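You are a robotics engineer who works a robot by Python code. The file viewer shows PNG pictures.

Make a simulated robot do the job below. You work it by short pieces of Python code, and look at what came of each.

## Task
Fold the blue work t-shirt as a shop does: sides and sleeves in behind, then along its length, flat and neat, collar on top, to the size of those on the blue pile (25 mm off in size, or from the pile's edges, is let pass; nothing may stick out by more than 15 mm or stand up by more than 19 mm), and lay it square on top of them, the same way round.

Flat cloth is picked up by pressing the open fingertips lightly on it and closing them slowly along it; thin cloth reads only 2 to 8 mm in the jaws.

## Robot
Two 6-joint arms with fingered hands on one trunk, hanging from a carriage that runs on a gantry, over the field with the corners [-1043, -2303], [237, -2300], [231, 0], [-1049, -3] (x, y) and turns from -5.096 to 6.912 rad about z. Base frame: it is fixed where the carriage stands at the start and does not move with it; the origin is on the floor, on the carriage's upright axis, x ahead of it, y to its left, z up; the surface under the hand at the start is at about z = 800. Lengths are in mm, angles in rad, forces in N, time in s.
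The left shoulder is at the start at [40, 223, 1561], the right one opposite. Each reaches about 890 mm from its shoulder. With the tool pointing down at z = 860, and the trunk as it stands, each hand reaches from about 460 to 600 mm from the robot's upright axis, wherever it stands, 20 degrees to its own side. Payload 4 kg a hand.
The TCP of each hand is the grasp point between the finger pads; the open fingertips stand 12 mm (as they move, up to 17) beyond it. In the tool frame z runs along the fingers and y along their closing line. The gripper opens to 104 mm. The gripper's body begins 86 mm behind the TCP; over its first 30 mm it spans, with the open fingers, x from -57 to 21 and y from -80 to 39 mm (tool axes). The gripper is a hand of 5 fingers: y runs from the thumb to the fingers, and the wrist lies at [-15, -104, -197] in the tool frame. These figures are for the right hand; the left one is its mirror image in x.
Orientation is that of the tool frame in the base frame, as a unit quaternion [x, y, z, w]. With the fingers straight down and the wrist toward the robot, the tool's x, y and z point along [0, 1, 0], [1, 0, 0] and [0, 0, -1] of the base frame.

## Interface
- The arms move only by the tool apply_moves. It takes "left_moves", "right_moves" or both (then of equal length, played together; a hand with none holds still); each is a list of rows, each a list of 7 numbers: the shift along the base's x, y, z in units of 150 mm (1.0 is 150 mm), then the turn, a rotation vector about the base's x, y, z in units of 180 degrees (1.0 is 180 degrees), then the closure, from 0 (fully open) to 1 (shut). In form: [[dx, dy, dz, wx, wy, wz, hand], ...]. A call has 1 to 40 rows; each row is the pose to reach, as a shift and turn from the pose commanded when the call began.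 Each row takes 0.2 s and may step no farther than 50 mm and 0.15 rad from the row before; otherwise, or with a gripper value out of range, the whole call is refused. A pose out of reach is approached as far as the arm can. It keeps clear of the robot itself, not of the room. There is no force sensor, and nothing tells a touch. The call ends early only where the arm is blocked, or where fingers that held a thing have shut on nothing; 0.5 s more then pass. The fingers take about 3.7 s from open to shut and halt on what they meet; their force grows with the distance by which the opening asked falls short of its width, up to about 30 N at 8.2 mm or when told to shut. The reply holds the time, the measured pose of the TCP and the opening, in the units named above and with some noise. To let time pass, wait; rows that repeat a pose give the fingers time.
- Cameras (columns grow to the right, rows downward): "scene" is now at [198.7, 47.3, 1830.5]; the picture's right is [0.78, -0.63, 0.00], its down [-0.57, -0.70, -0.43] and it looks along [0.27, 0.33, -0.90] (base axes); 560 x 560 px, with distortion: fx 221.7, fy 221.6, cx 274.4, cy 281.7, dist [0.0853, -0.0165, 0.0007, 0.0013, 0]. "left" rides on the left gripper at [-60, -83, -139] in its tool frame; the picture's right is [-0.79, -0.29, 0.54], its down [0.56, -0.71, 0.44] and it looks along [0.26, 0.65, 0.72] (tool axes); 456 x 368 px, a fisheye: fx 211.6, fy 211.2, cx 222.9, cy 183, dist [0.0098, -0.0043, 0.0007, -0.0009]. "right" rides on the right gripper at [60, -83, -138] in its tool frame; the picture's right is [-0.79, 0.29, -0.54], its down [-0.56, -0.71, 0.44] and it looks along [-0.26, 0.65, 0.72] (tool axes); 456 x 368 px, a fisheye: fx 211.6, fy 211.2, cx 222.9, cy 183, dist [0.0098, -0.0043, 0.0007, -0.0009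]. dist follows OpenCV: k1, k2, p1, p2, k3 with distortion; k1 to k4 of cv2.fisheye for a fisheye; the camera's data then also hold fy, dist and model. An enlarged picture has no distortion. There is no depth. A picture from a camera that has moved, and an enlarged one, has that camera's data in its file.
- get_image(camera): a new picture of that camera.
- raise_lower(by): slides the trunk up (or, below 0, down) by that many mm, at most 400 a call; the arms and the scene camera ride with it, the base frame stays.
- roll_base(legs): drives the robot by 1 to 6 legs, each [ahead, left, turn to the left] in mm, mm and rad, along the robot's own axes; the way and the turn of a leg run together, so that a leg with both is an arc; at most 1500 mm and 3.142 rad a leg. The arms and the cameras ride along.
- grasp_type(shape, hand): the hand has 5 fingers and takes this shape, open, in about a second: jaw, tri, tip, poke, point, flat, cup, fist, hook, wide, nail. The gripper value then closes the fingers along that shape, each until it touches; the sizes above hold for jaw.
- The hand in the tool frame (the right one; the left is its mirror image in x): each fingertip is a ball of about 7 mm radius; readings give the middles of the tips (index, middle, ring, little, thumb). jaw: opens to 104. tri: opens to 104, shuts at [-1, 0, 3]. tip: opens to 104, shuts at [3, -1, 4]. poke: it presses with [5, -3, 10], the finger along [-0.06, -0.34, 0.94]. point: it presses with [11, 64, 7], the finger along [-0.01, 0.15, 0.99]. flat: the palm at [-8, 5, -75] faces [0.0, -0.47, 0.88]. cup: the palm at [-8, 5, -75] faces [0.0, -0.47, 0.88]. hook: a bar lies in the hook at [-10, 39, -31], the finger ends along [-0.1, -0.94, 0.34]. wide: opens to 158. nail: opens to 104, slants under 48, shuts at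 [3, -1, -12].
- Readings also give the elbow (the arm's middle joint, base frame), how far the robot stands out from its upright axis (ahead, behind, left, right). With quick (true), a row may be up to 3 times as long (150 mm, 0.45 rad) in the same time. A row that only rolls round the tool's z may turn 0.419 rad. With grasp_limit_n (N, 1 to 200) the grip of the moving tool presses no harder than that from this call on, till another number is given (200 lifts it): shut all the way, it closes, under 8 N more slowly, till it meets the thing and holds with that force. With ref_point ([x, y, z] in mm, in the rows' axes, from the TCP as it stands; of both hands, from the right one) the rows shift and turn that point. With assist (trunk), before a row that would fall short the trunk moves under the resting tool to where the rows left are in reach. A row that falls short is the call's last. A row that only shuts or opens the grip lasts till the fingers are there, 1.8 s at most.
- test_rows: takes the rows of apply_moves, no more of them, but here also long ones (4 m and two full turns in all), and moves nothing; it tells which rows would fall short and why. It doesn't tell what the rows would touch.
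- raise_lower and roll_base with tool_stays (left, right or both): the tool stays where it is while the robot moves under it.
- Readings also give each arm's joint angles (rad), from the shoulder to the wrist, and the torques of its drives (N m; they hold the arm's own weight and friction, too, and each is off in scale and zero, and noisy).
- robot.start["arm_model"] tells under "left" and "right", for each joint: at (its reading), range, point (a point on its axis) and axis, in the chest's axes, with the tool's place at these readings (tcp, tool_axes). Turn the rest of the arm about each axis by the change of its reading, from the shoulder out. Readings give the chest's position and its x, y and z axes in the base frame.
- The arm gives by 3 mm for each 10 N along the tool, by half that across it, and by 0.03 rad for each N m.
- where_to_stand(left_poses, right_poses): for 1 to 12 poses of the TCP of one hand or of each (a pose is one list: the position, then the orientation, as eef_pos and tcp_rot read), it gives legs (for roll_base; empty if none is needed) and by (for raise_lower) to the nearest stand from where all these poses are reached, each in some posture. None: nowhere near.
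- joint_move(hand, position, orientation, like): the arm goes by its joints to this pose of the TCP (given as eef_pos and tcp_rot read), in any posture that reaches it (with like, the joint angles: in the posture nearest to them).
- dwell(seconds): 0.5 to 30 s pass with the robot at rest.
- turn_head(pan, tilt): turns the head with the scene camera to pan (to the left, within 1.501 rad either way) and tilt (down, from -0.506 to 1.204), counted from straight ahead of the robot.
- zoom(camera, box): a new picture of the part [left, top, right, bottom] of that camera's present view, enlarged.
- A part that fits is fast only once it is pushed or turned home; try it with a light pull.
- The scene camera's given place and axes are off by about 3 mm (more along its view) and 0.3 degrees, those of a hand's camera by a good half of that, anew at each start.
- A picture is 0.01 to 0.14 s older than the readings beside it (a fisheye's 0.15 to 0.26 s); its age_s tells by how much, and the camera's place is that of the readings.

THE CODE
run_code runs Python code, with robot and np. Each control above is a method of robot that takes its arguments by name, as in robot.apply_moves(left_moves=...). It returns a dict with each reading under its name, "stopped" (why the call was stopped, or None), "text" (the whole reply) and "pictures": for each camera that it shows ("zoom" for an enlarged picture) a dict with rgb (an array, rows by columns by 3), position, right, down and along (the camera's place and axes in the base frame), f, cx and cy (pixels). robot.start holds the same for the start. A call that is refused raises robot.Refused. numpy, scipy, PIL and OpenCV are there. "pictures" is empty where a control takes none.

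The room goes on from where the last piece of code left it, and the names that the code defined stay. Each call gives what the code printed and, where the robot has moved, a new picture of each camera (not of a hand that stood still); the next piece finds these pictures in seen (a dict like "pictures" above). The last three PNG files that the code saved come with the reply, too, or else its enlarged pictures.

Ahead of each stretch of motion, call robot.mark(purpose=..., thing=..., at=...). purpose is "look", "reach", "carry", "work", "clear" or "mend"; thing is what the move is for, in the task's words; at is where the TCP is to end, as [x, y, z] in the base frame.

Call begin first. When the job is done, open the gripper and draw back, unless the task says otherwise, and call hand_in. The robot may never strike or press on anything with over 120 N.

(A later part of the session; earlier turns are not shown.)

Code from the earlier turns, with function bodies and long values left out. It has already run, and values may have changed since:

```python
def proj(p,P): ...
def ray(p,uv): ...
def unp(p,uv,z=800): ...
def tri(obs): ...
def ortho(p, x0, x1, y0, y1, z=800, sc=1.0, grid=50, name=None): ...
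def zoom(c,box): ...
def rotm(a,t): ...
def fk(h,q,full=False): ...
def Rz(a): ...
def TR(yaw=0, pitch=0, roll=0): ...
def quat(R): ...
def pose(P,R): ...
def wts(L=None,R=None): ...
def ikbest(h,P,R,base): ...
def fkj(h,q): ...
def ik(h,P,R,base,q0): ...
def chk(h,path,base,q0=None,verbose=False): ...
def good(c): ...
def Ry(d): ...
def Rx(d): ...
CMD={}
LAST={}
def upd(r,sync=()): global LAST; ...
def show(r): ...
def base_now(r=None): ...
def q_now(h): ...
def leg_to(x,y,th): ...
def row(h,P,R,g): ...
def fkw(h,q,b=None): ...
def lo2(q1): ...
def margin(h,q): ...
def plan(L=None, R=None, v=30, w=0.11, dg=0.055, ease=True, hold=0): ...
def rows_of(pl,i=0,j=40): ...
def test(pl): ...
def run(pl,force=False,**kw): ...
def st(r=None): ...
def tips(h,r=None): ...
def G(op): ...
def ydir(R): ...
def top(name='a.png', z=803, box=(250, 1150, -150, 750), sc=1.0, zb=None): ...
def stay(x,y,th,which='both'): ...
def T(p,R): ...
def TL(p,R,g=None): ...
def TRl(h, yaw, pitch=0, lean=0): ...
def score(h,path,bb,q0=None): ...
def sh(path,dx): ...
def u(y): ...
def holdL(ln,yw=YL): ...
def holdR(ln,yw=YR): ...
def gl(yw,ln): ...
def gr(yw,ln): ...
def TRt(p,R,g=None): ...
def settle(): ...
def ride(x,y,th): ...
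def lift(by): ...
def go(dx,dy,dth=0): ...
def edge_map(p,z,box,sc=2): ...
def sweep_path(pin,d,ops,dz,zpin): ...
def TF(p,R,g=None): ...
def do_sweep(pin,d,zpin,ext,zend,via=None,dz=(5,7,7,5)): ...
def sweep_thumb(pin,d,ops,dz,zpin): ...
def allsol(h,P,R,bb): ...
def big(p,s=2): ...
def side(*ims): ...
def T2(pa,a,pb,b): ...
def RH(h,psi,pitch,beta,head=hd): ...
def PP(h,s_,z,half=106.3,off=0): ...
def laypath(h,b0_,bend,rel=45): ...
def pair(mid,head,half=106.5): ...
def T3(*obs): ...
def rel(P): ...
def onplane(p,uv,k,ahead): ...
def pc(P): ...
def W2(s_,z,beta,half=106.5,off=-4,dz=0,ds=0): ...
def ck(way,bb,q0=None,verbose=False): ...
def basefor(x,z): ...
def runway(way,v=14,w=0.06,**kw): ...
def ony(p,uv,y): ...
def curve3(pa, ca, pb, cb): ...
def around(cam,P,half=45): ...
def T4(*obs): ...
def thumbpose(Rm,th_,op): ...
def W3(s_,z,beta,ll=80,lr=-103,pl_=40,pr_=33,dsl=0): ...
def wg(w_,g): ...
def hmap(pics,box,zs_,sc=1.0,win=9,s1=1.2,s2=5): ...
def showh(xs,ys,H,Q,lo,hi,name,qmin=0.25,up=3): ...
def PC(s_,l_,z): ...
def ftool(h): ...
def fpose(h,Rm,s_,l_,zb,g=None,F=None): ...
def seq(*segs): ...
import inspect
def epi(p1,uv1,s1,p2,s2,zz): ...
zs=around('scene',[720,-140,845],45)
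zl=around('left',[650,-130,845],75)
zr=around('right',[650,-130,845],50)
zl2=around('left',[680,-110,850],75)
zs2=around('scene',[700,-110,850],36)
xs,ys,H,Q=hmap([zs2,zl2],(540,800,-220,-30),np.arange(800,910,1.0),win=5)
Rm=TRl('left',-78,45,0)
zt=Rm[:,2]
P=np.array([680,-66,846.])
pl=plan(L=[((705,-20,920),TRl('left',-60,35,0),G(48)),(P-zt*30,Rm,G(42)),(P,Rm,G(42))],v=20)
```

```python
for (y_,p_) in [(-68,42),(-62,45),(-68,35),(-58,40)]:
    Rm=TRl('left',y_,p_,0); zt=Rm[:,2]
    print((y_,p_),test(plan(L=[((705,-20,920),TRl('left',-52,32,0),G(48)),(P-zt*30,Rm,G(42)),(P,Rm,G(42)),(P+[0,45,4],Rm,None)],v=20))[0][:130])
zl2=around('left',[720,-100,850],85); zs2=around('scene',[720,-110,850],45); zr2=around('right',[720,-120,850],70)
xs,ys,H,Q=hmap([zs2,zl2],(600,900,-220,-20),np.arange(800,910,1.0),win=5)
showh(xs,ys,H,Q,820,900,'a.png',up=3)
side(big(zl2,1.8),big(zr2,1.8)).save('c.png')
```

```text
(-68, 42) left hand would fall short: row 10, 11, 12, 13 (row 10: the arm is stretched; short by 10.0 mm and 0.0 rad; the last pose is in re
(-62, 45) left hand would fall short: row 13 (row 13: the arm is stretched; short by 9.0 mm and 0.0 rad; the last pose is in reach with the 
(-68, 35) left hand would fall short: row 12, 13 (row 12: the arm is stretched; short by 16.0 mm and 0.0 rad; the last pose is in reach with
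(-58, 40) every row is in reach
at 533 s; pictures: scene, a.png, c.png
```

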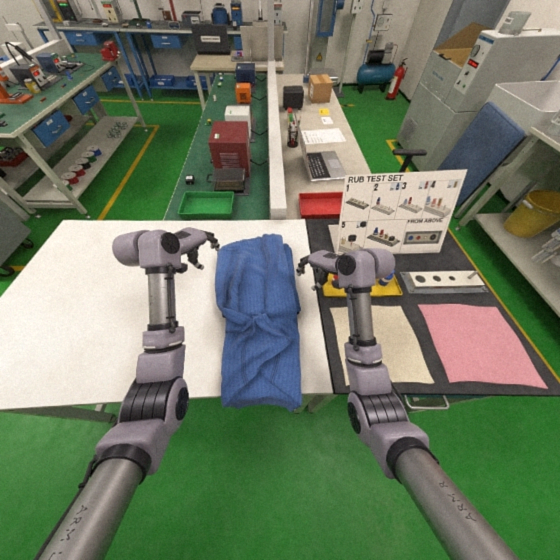

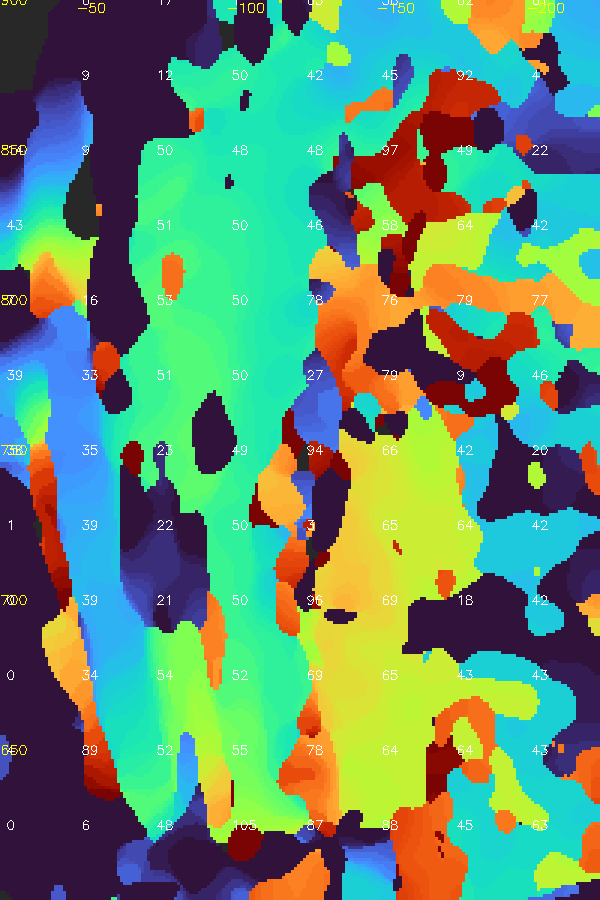

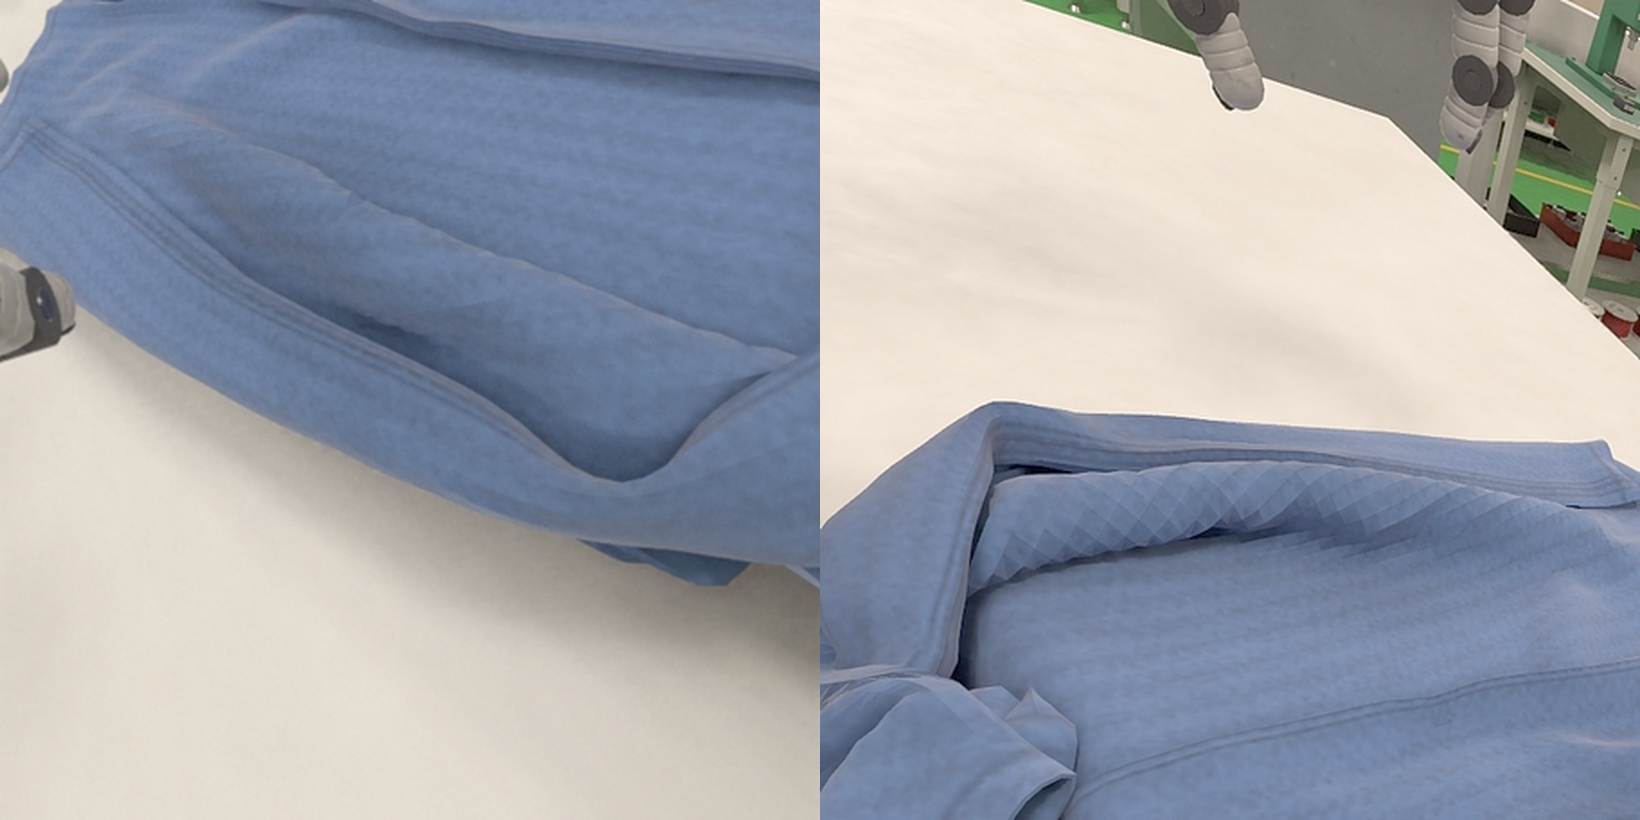

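```python
Rm=TRl('left',-56,40,0); zt=Rm[:,2]; P=np.array([678,-63,843.])
robot.mark(purpose='mend',thing="t-shirt's left side",at=P.tolist())
pl=seq(dict(L=[((690,-25,915),TRl('left',-50,32,0),G(50)),(P-zt*32,Rm,G(44)),(P,Rm,G(44))],v=20),dict(L=[(None,None,1.0)],dg=0.06,hold=2))
r=run(pl); print(LAST['left_opening'])
r=run(plan(L=[((676,-30,850),None,None)],v=8)); st()
zl2=around('left',[700,-100,850],130); zs2=around('scene',[700,-150,850],70); zr2=around('right',[680,-120,850],70)
big(zs2,1.7).save('a.png'); side(big(zl2,1.8),big(zr2,1.8)).save('c.png')
```

```text
5.1
left pos [677.0, -29.5, 849.8] err [ 1.   0.5 -0.2] open 4.6 q [0.677, 0.255, 0.0, 0.974, 1.491, -1.232, -1.386] tq [23.36, 3.11, 0.01, 10.7, 1.01, 0.07, -0.01]
right pos [673.8, -374.9, 935.2] err [0.9 0.  0.4] open 48.8 q [0.628, -0.016, 0.0, 1.567, 0.525, -1.522, -0.316] tq [15.11, -0.43, 0.03, 6.22, -0.19, 0.75, 0.14]
base [ 2.2100e+01 -2.7040e+02  7.5000e-02  1.2344e+03] t 541.3
at 542 s; pictures: scene, left, a.png, c.png
```

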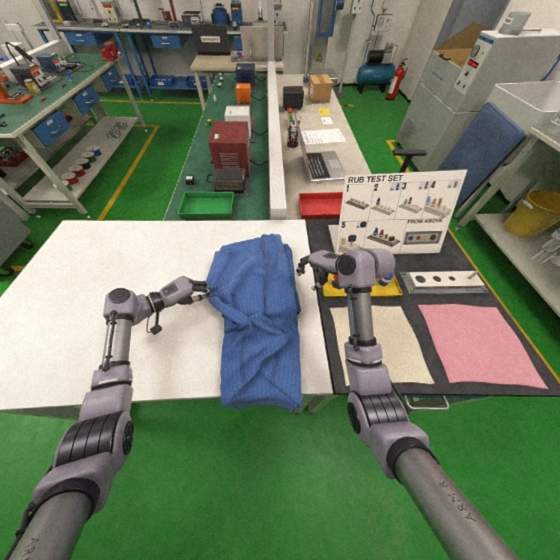

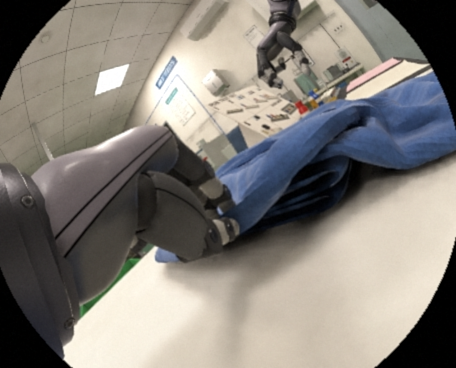

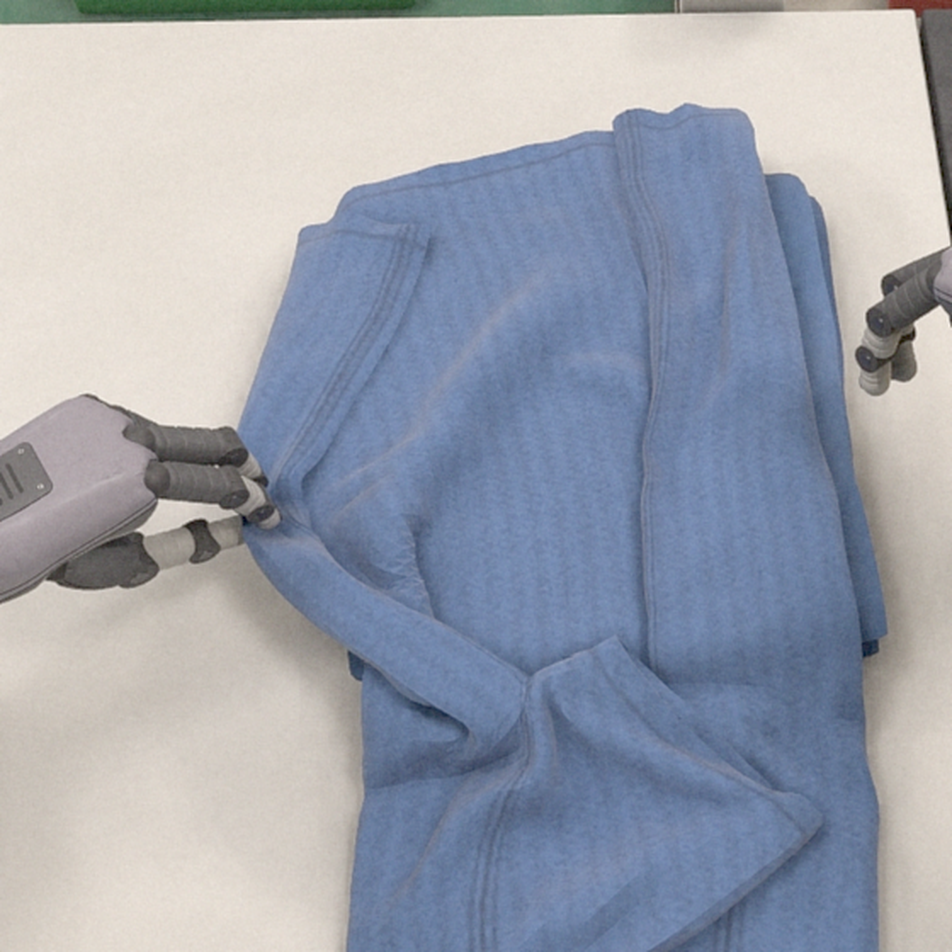

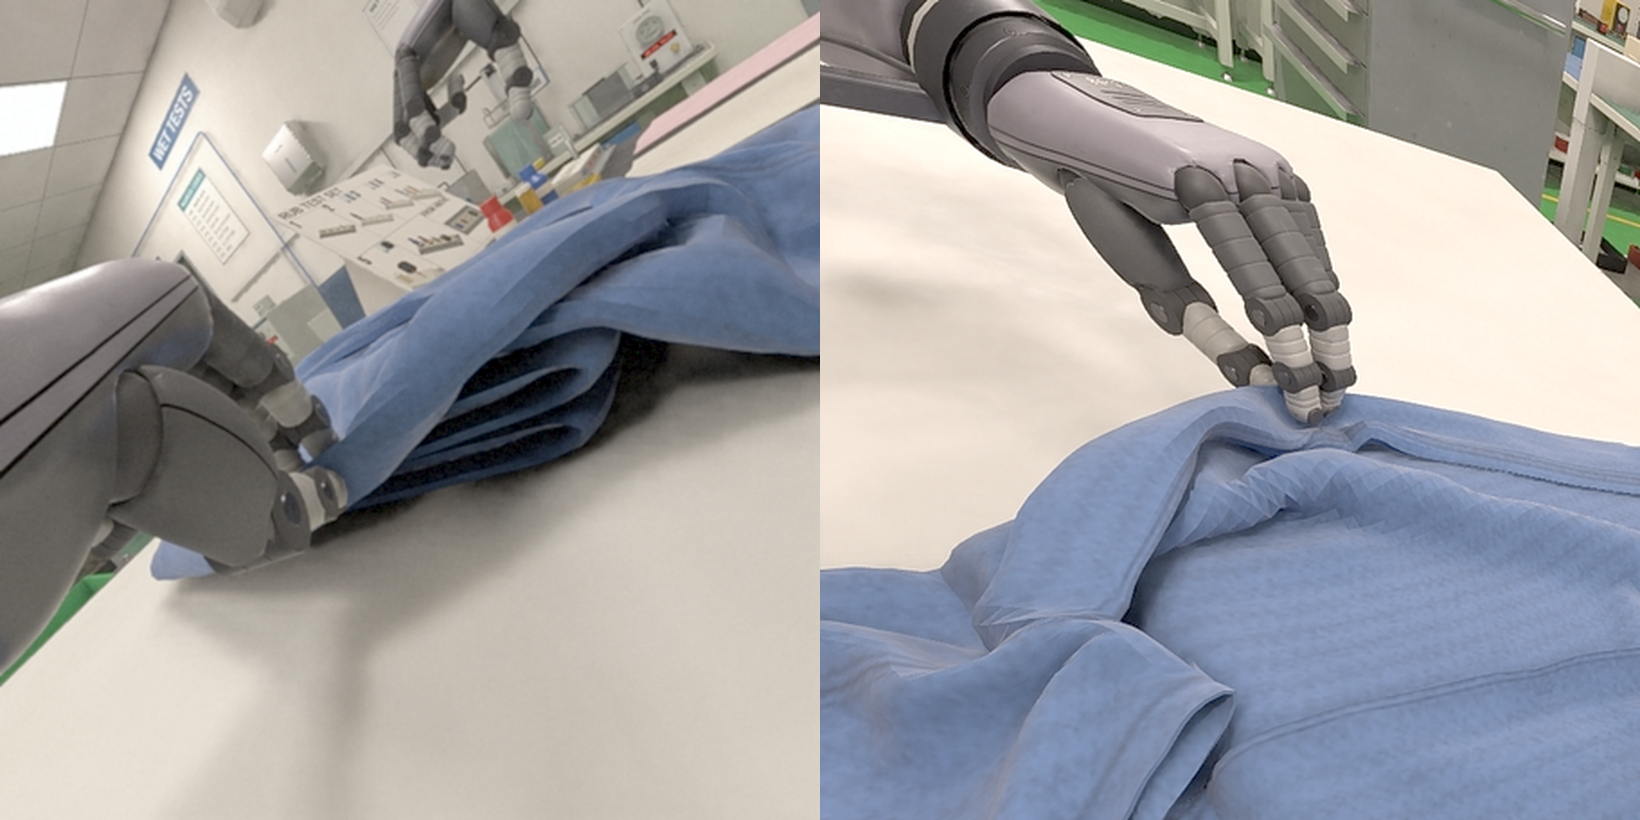

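```python
pl=plan(L=[((692,-2,850),TRl('left',-48,40,0),None)],v=8); print(test(pl)); r=run(pl); st()
zl2=around('left',[700,-100,850],130); zs2=around('scene',[700,-150,850],70); zr2=around('right',[680,-120,850],70)
big(zs2,1.7).save('a.png'); side(big(zl2,1.8),big(zr2,1.8)).save('c.png')
```

```text
['every row is in reach']
left pos [692.3, -2.4, 850.1] err [ 0.3 -0.4  0.1] open 1.8 q [0.654, 0.279, 0.0, 1.005, 1.48, -1.11, -1.332] tq [22.6, 3.51, 0.09, 11.01, 0.67, 0.32, -0.01]
right pos [673.7, -375.1, 935.1] err [ 0.8 -0.2  0.3] open 48.8 q [0.628, -0.016, 0.0, 1.567, 0.525, -1.522, -0.316] tq [14.45, -0.92, -0.64, 6.39, -0.14, 0.89, 0.14]
base [ 2.2000e+01 -2.7050e+02  7.5000e-02  1.2344e+03] t 543.4
at 544 s; pictures: scene, left, a.png, c.png
```

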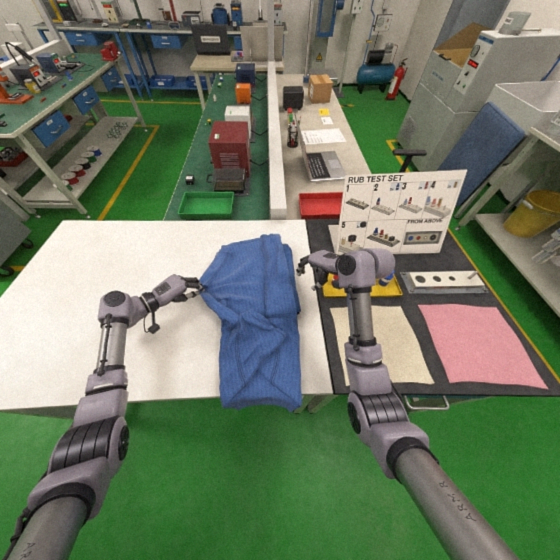

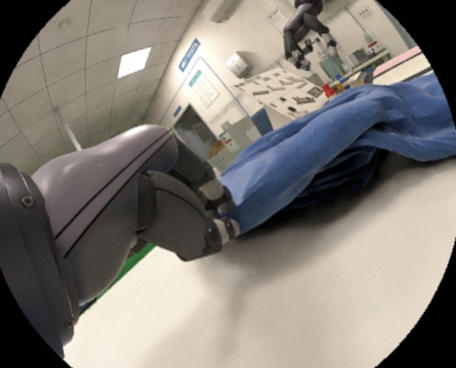

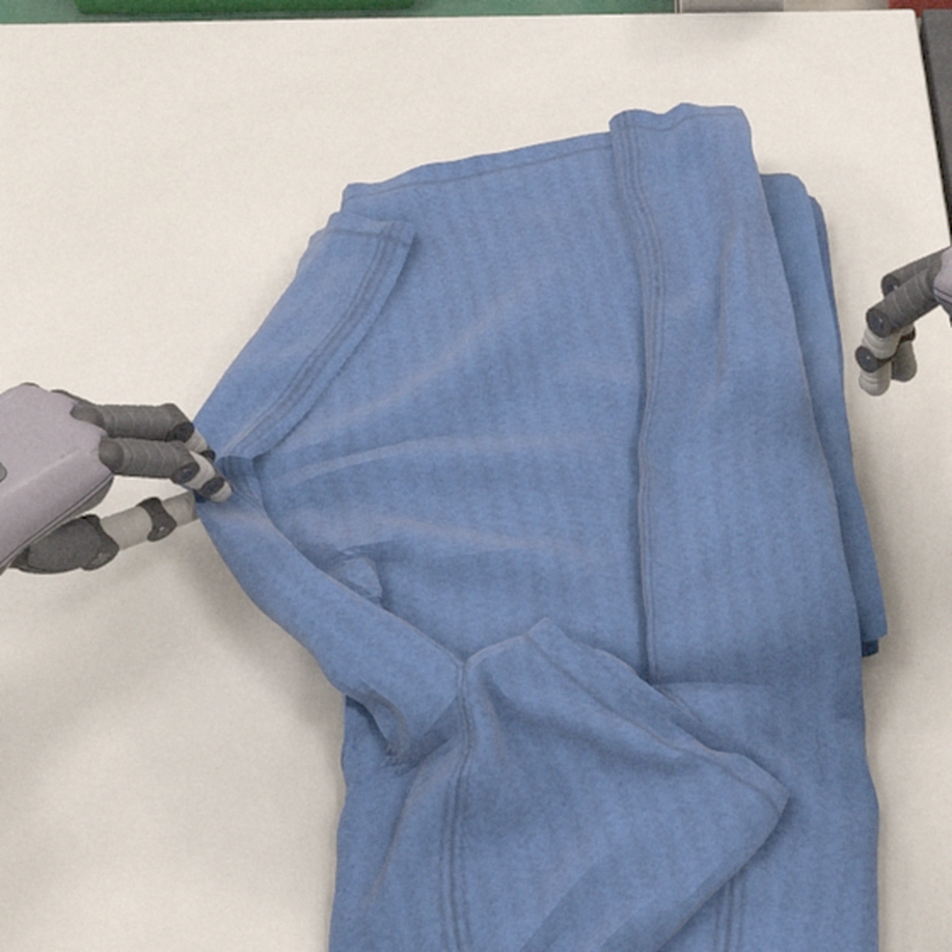

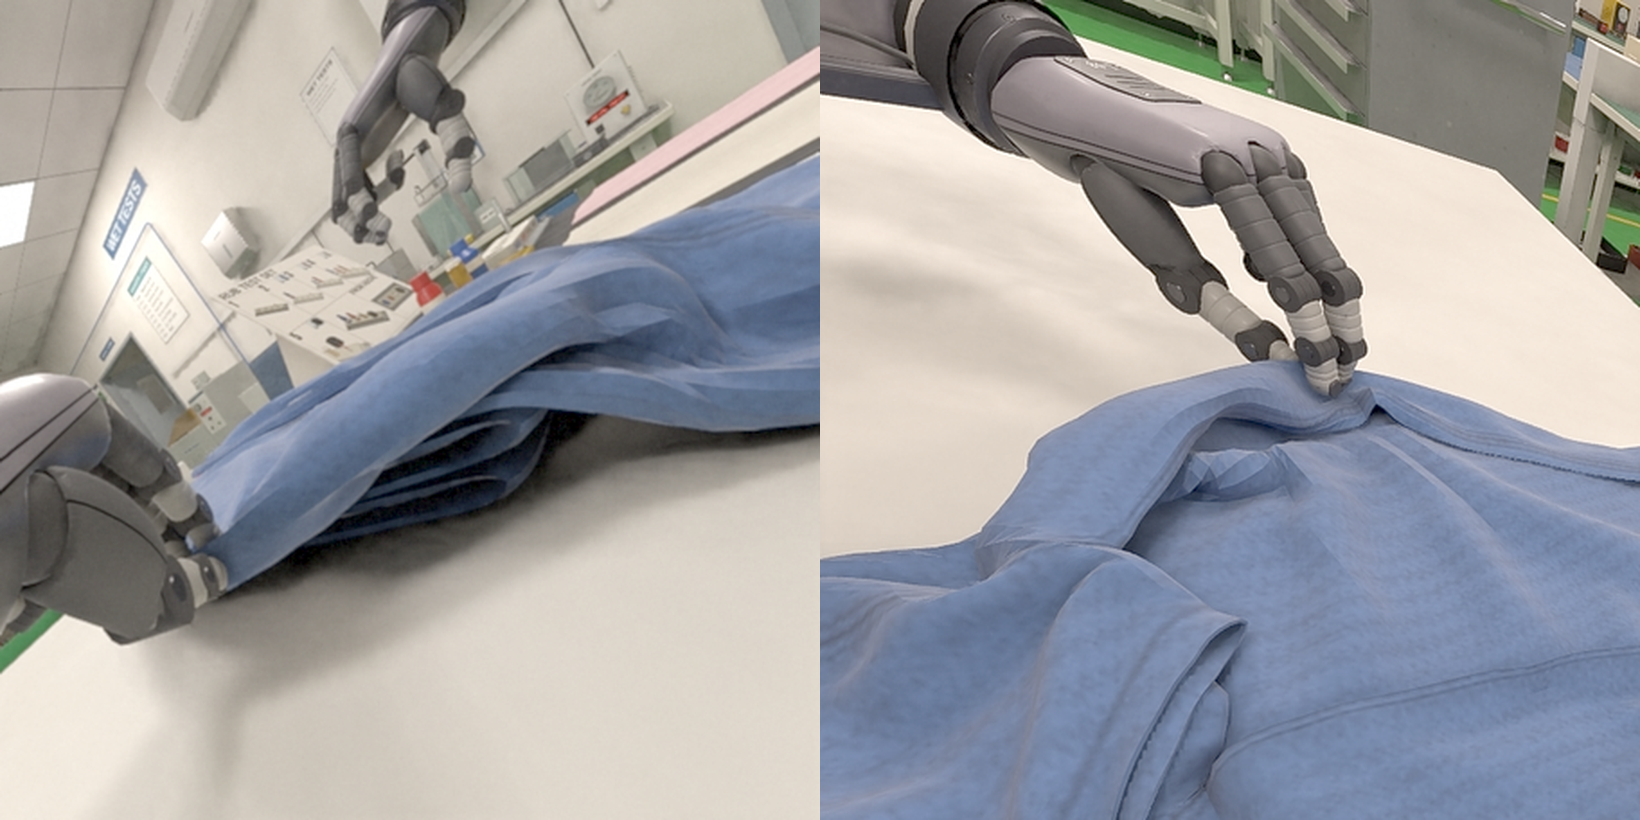

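```python
ps=robot.get_image(camera='scene')['pictures']['scene']
for uv in [(335,262),(338,250),(440,255)]: print(uv,np.round(unp(ps,uv,800)))
z_=zoom('scene',[300,150,480,330]); big(z_,1.6).save('a.png')
Z=top('b.png',z=846,box=(480,1020,-400,30),sc=1.8)
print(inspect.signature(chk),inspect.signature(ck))
bb=basefor(170,1234)
path=[(np.array([692,-2,850.]),TRl('left',-48,40,0)),(np.array([745,-8,862.]),TRl('left',-52,36,0)),(np.array([755,-80,920.]),TRl('left',-65,18,0)),(np.array([760,-160,858.]),TRl('left',-78,0,0))]
try: print(chk('left',path,bb))
except Exception as e: print('err',e)
```

```text
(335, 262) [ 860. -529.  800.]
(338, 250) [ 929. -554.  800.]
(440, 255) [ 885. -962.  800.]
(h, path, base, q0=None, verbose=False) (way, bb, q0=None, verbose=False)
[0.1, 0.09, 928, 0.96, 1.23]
at 548 s; pictures: a.png, b.png
```

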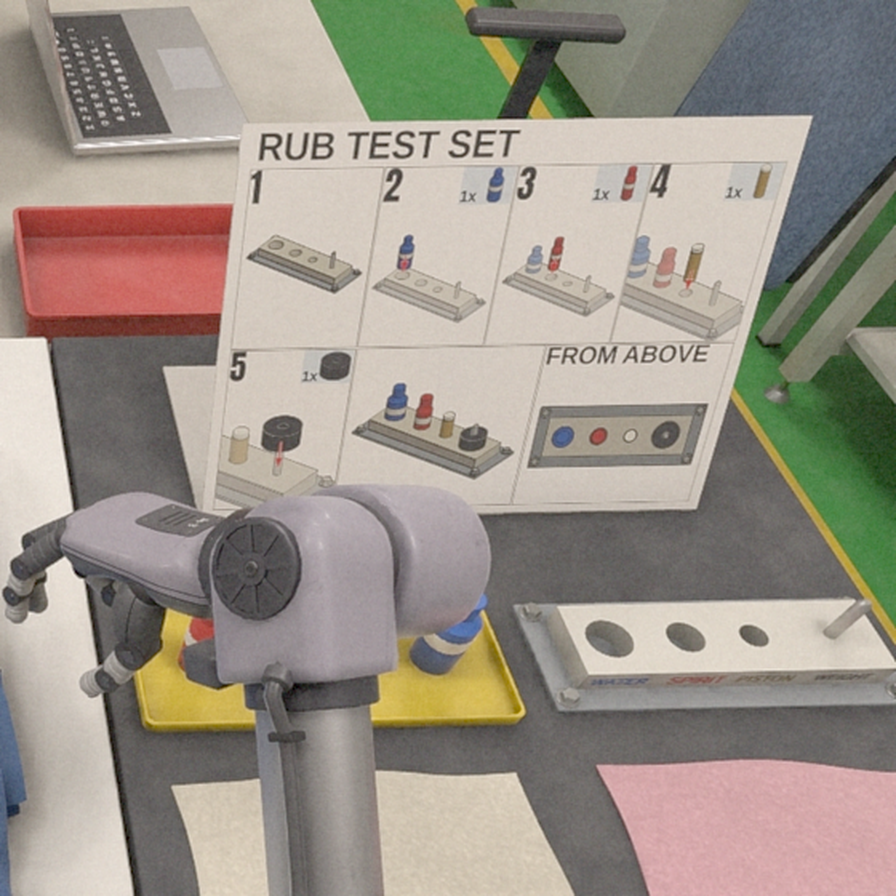

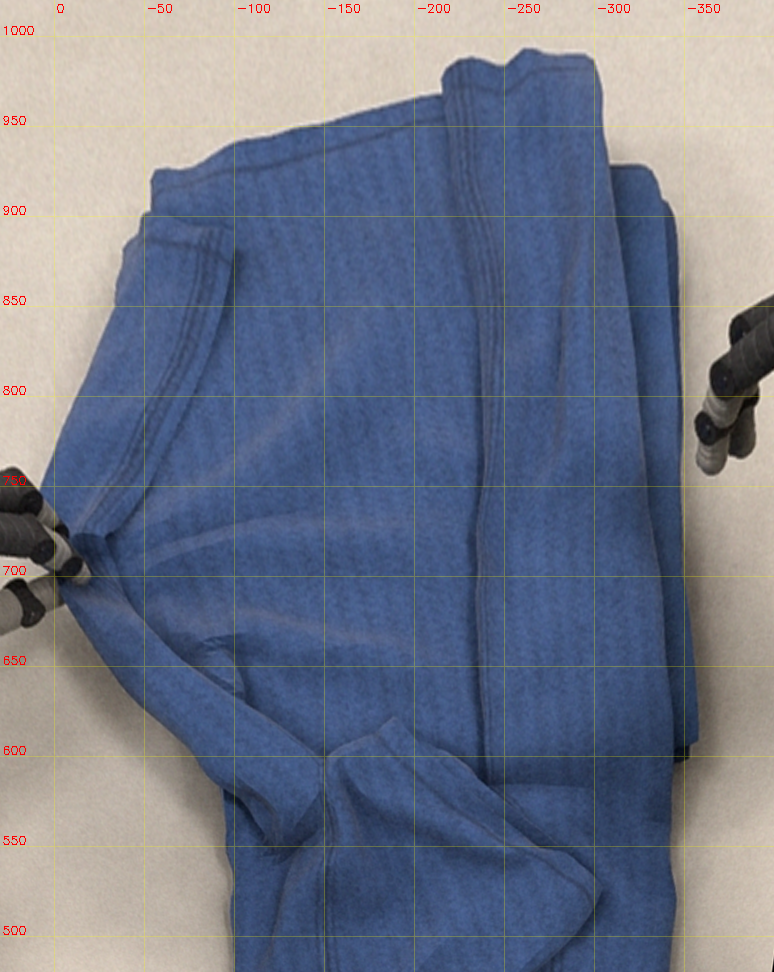

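```python
robot.mark(purpose='mend',thing="t-shirt's left side",at=[762,-160,860])
r=stay(*basefor(165,1234)[:3],which='left'); st()
pl=plan(L=[((712,-22,885),TRl('left',-52,34,0),None),((738,-68,912),TRl('left',-62,22,0),None),((756,-120,900),TRl('left',-72,10,0),None),((762,-152,872),TRl('left',-78,2,0),None)],v=12,w=0.08)
print(test(pl)); r=run(pl); st()
zl2=around('left',[720,-130,850],150); zs2=around('scene',[740,-180,850],80); zr2=around('right',[720,-130,850],100)
big(zs2,1.7).save('a.png'); side(big(zl2,1.8),big(zr2,1.8)).save('c.png')
```

```text
left pos [692.4, -1.6, 849.8] err [0. 0. 0.] open 1.6 q [0.127, 0.44, 0.0, 1.735, 1.529, -0.976, -1.052] tq [13.55, 5.98, 0.02, 10.89, 0.41, 0.64, 0.06]
right pos [816.8, -362.2, 935.0] err [0. 0. 0.] open 48.8 q [0.628, -0.016, 0.0, 1.567, 0.525, -1.522, -0.316] tq [14.56, -0.32, -0.35, 6.88, -0.16, 0.89, 0.11]
base [ 1.6510e+02 -2.5810e+02  7.6000e-02  1.2344e+03] t 551.4
['every row is in reach']
left pos [762.3, -151.4, 872.3] err [0.3 0.6 0.3] open 1.6 q [0.745, -0.206, 0.0, 1.227, 0.511, -1.763, -1.155] tq [23.06, -3.26, 0.04, 10.94, -0.01, 0.29, 0.03]
right pos [817.0, -361.8, 935.1] err [0.2 0.4 0.1] open 48.8 q [0.628, -0.016, 0.0, 1.567, 0.525, -1.522, -0.316] tq [14.2, 0.58, -0.44, 6.21, -0.04, 0.85, 0.22]
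base [ 1.6530e+02 -2.5780e+02  7.6000e-02  1.2344e+03] t 555.7
at 556 s; pictures: scene, right, left, a.png, c.png
```

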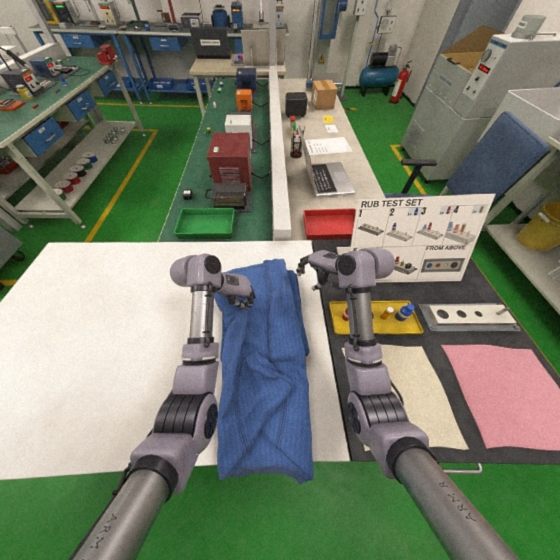

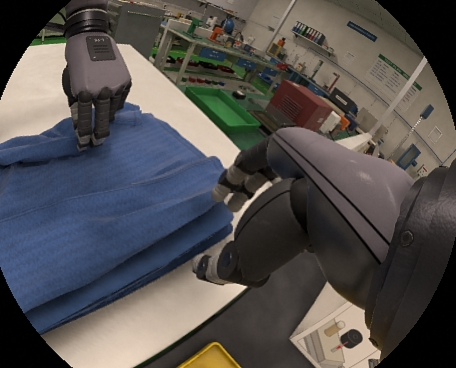

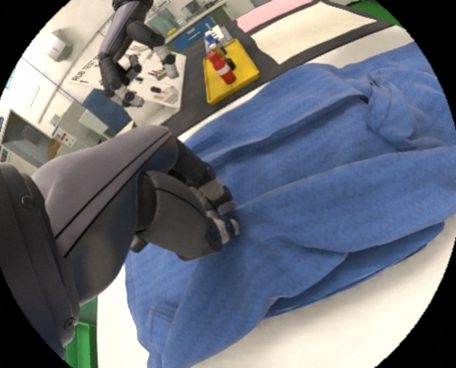

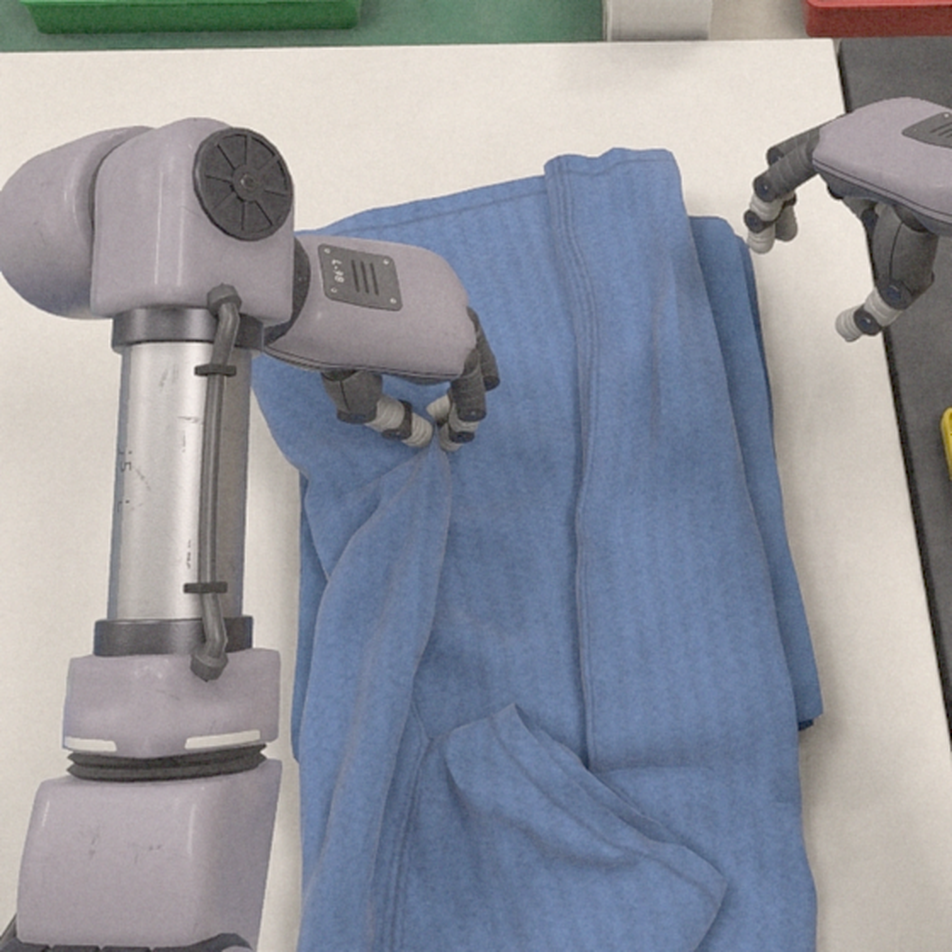

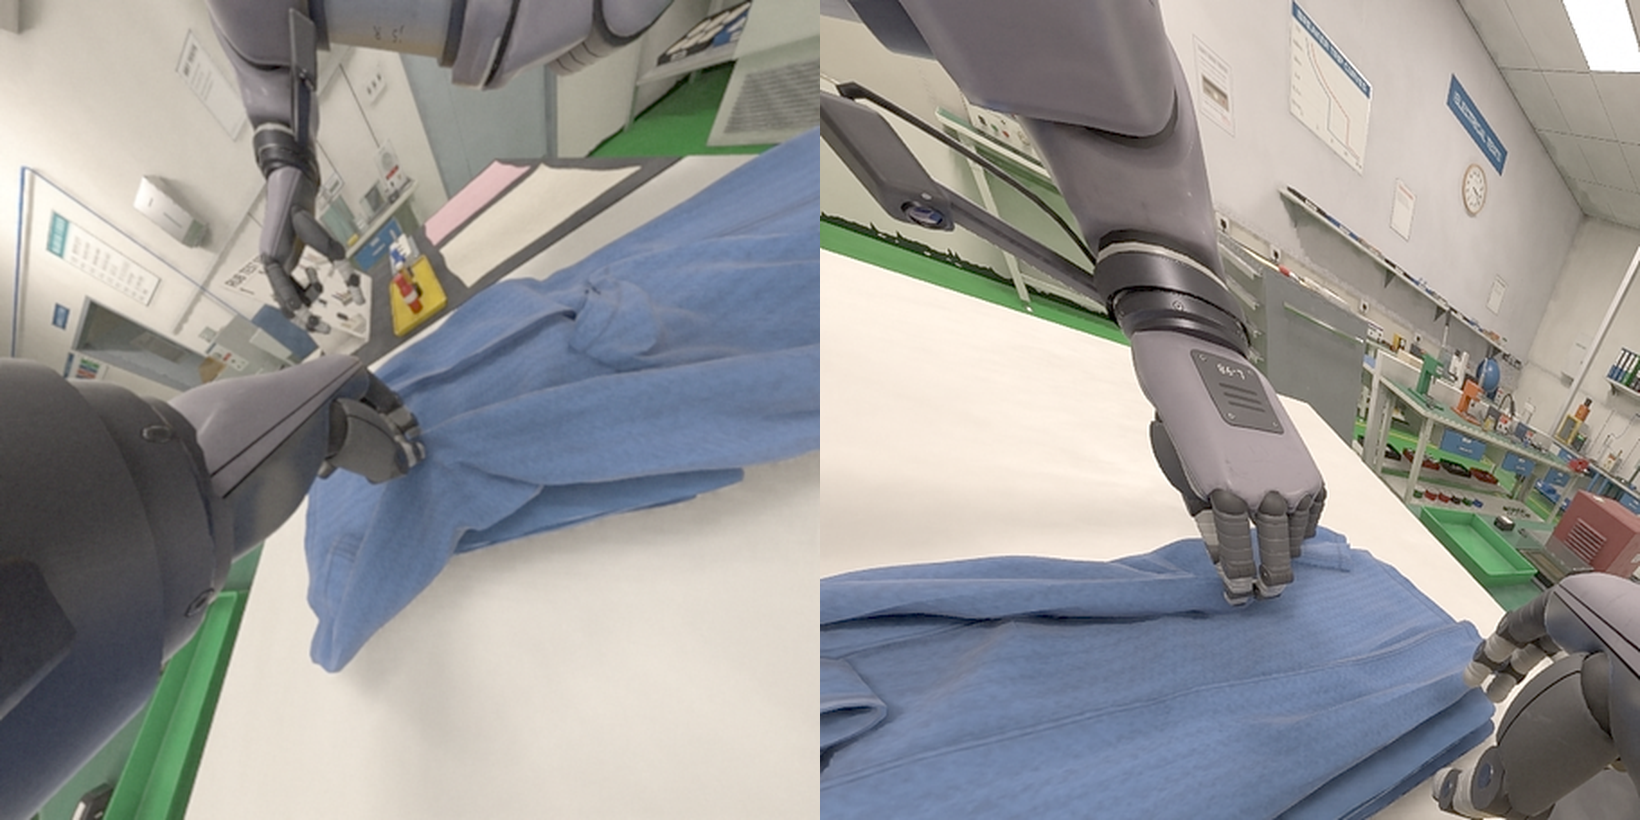

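```python
Rm=TRl('left',-80,-6,0)
def fz(Rm,op,x,y,zb,h='left'):
    # TCP so that the finger tips (opening op) stand at x,y with their bottoms at zb
    f=Rm@np.array([0,op/2+8,4.]); return (np.array([x,y,zb+7])-f,Rm,G(op))
pl=seq(dict(L=[(fz(Rm,2,764,-160,846)[0],Rm,None)],v=8),
       dict(L=[fz(Rm,16,766,-173,845),fz(Rm,30,768,-186,845),fz(Rm,40,770,-198,845.5)],v=7,dg=0.06),
       dict(L=[fz(Rm,44,772,-203,865),((800,-130,965),TRl('left',-62,5,0),G(50))],v=18))
print(test(pl)); r=run(pl); st()
zl2=around('left',[800,-110,850],120); zs2=around('scene',[740,-180,850],85); zr2=around('right',[780,-130,850],100)
big(zs2,1.7).save('a.png'); side(big(zl2,1.8),big(zr2,1.8)).save('c.png')
```

```text
['every row is in reach']
left pos [800.5, -130.2, 965.8] err [ 0.5 -0.2  0.8] open 47.6 q [0.848, -0.168, 0.0, 1.326, 0.524, -1.756, -0.845] tq [24.66, -2.12, 0.04, 10.75, -0.08, 0.44, -0.03]
right pos [817.1, -362.0, 935.1] err [0.3 0.2 0.1] open 48.8 q [0.628, -0.016, 0.0, 1.567, 0.525, -1.522, -0.316] tq [13.86, -0.97, 0.02, 6.85, -0.21, 0.78, 0.08]
base [ 1.6540e+02 -2.5790e+02  7.6000e-02  1.2344e+03] t 562.0
at 562 s; pictures: scene, left, a.png, c.png
```

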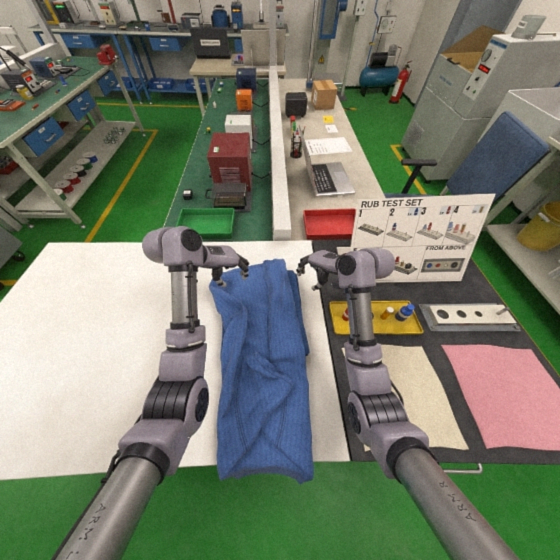

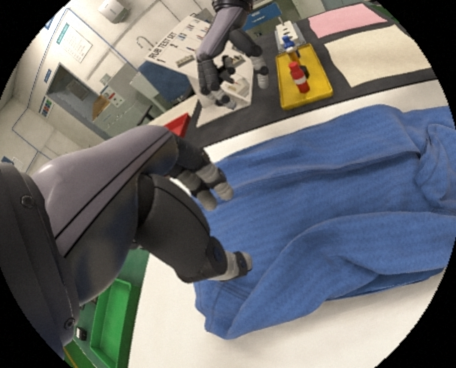

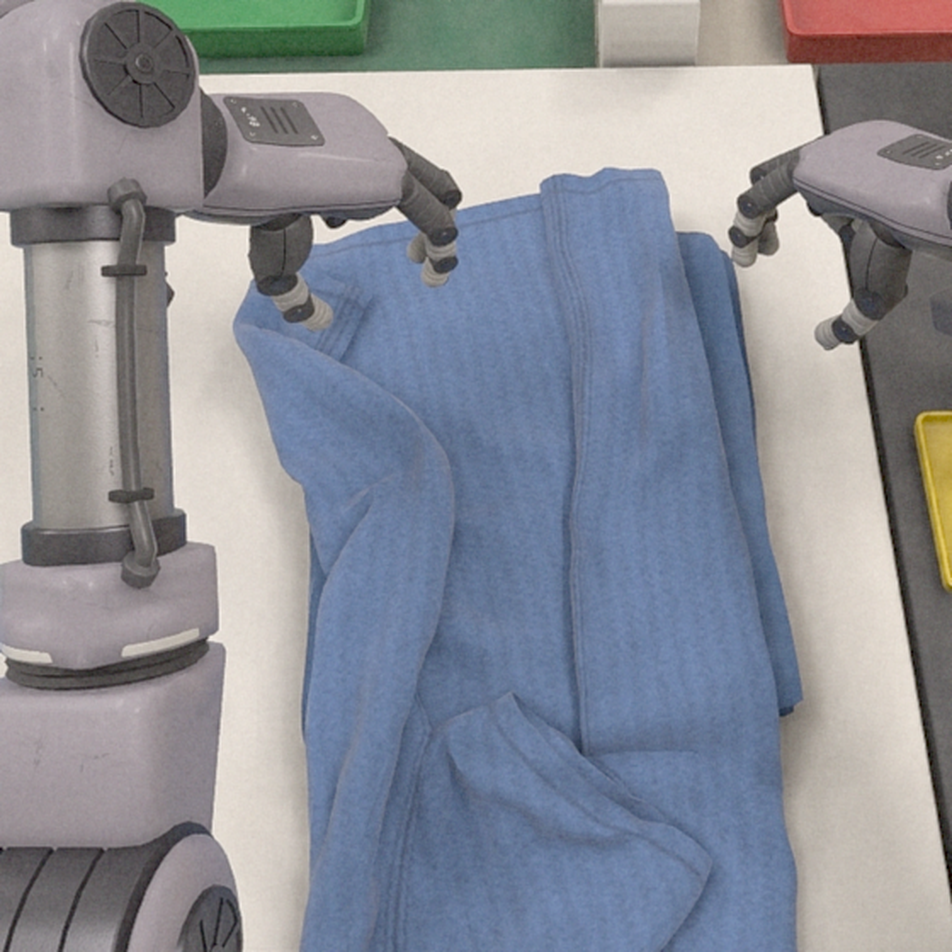

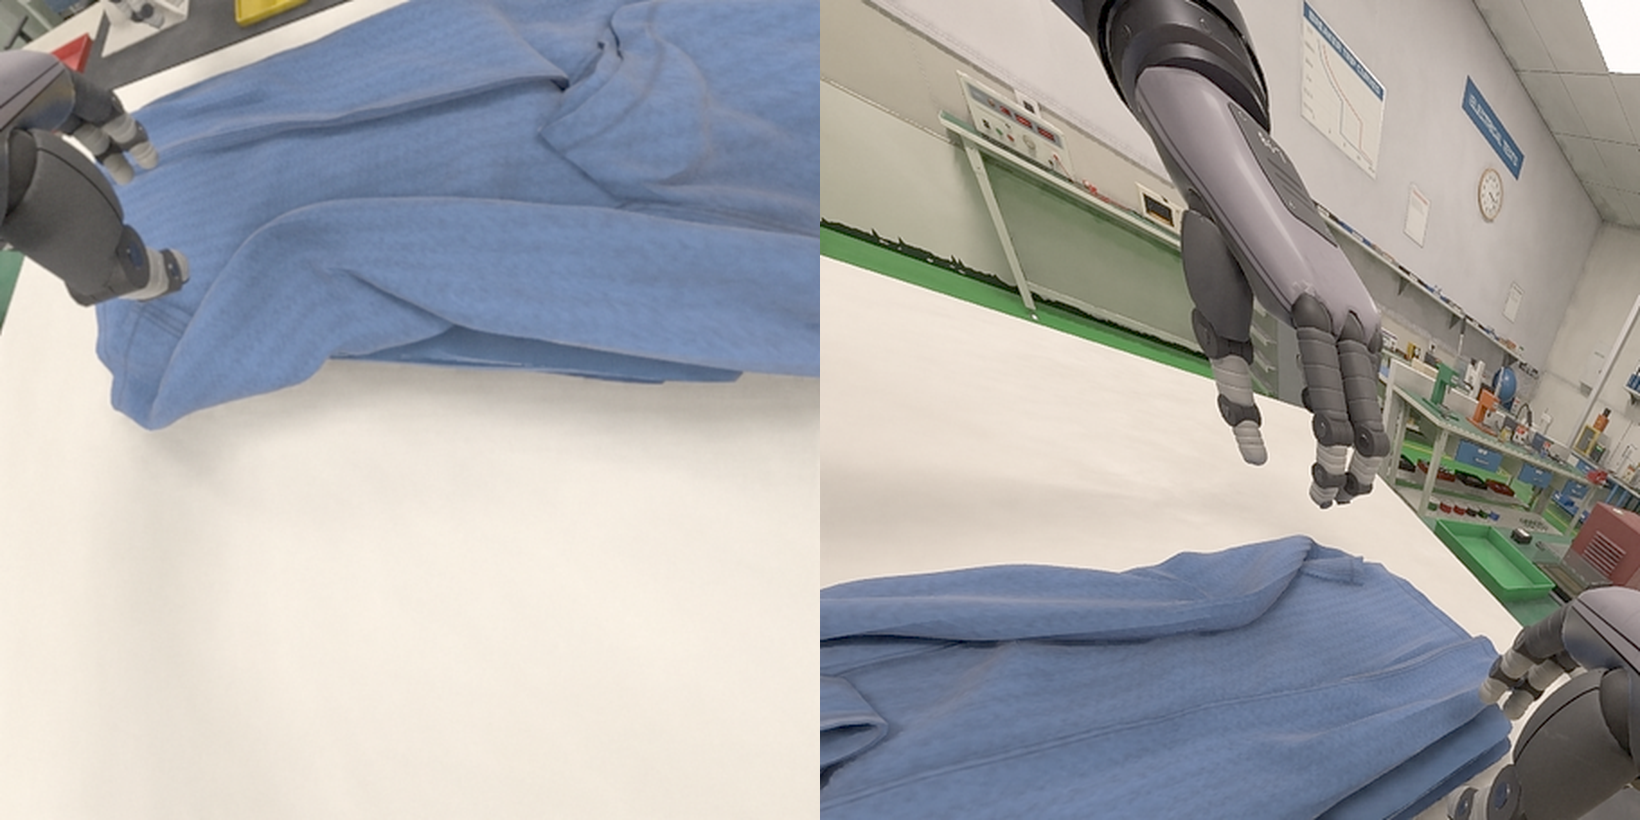

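```python
robot.mark(purpose='mend',thing="t-shirt's left hem corner",at=[882,-95,856])
r=run(plan(R=[((770,-335,950),TRl('right',35,10,12),None)],L=[((815,-100,925),TRl('left',-68,0,0),G(34))],v=25))
b=basefor(235,1234); bn=base_now(); r=go(b[0]-bn[0],b[1]-bn[1]); st()
C0=[885,-90,850]
zl=around('left',C0,75); zs=around('scene',C0,40); zr=around('right',C0,45)
big(zs,1.7).save('a.png'); side(big(zl,1.8),big(zr,1.8)).save('c.png')
```

```text
left pos [876.9, -94.9, 924.4] err [0. 0. 0.] open 32.0 q [0.929, -0.117, 0.0, 1.068, 0.525, -1.707, -1.031] tq [26.07, -1.85, 0.06, 11.34, -0.14, 0.32, 0.01]
right pos [832.3, -330.2, 949.4] err [0. 0. 0.] open 48.8 q [0.538, -0.119, 0.0, 1.778, 0.424, -1.637, -0.276] tq [13.11, -2.36, 0.02, 6.51, -0.15, 0.92, 0.16]
base [ 2.2770e+02 -2.5320e+02  7.6000e-02  1.2344e+03] t 564.7
at 565 s; pictures: scene, right, left, a.png, c.png
```

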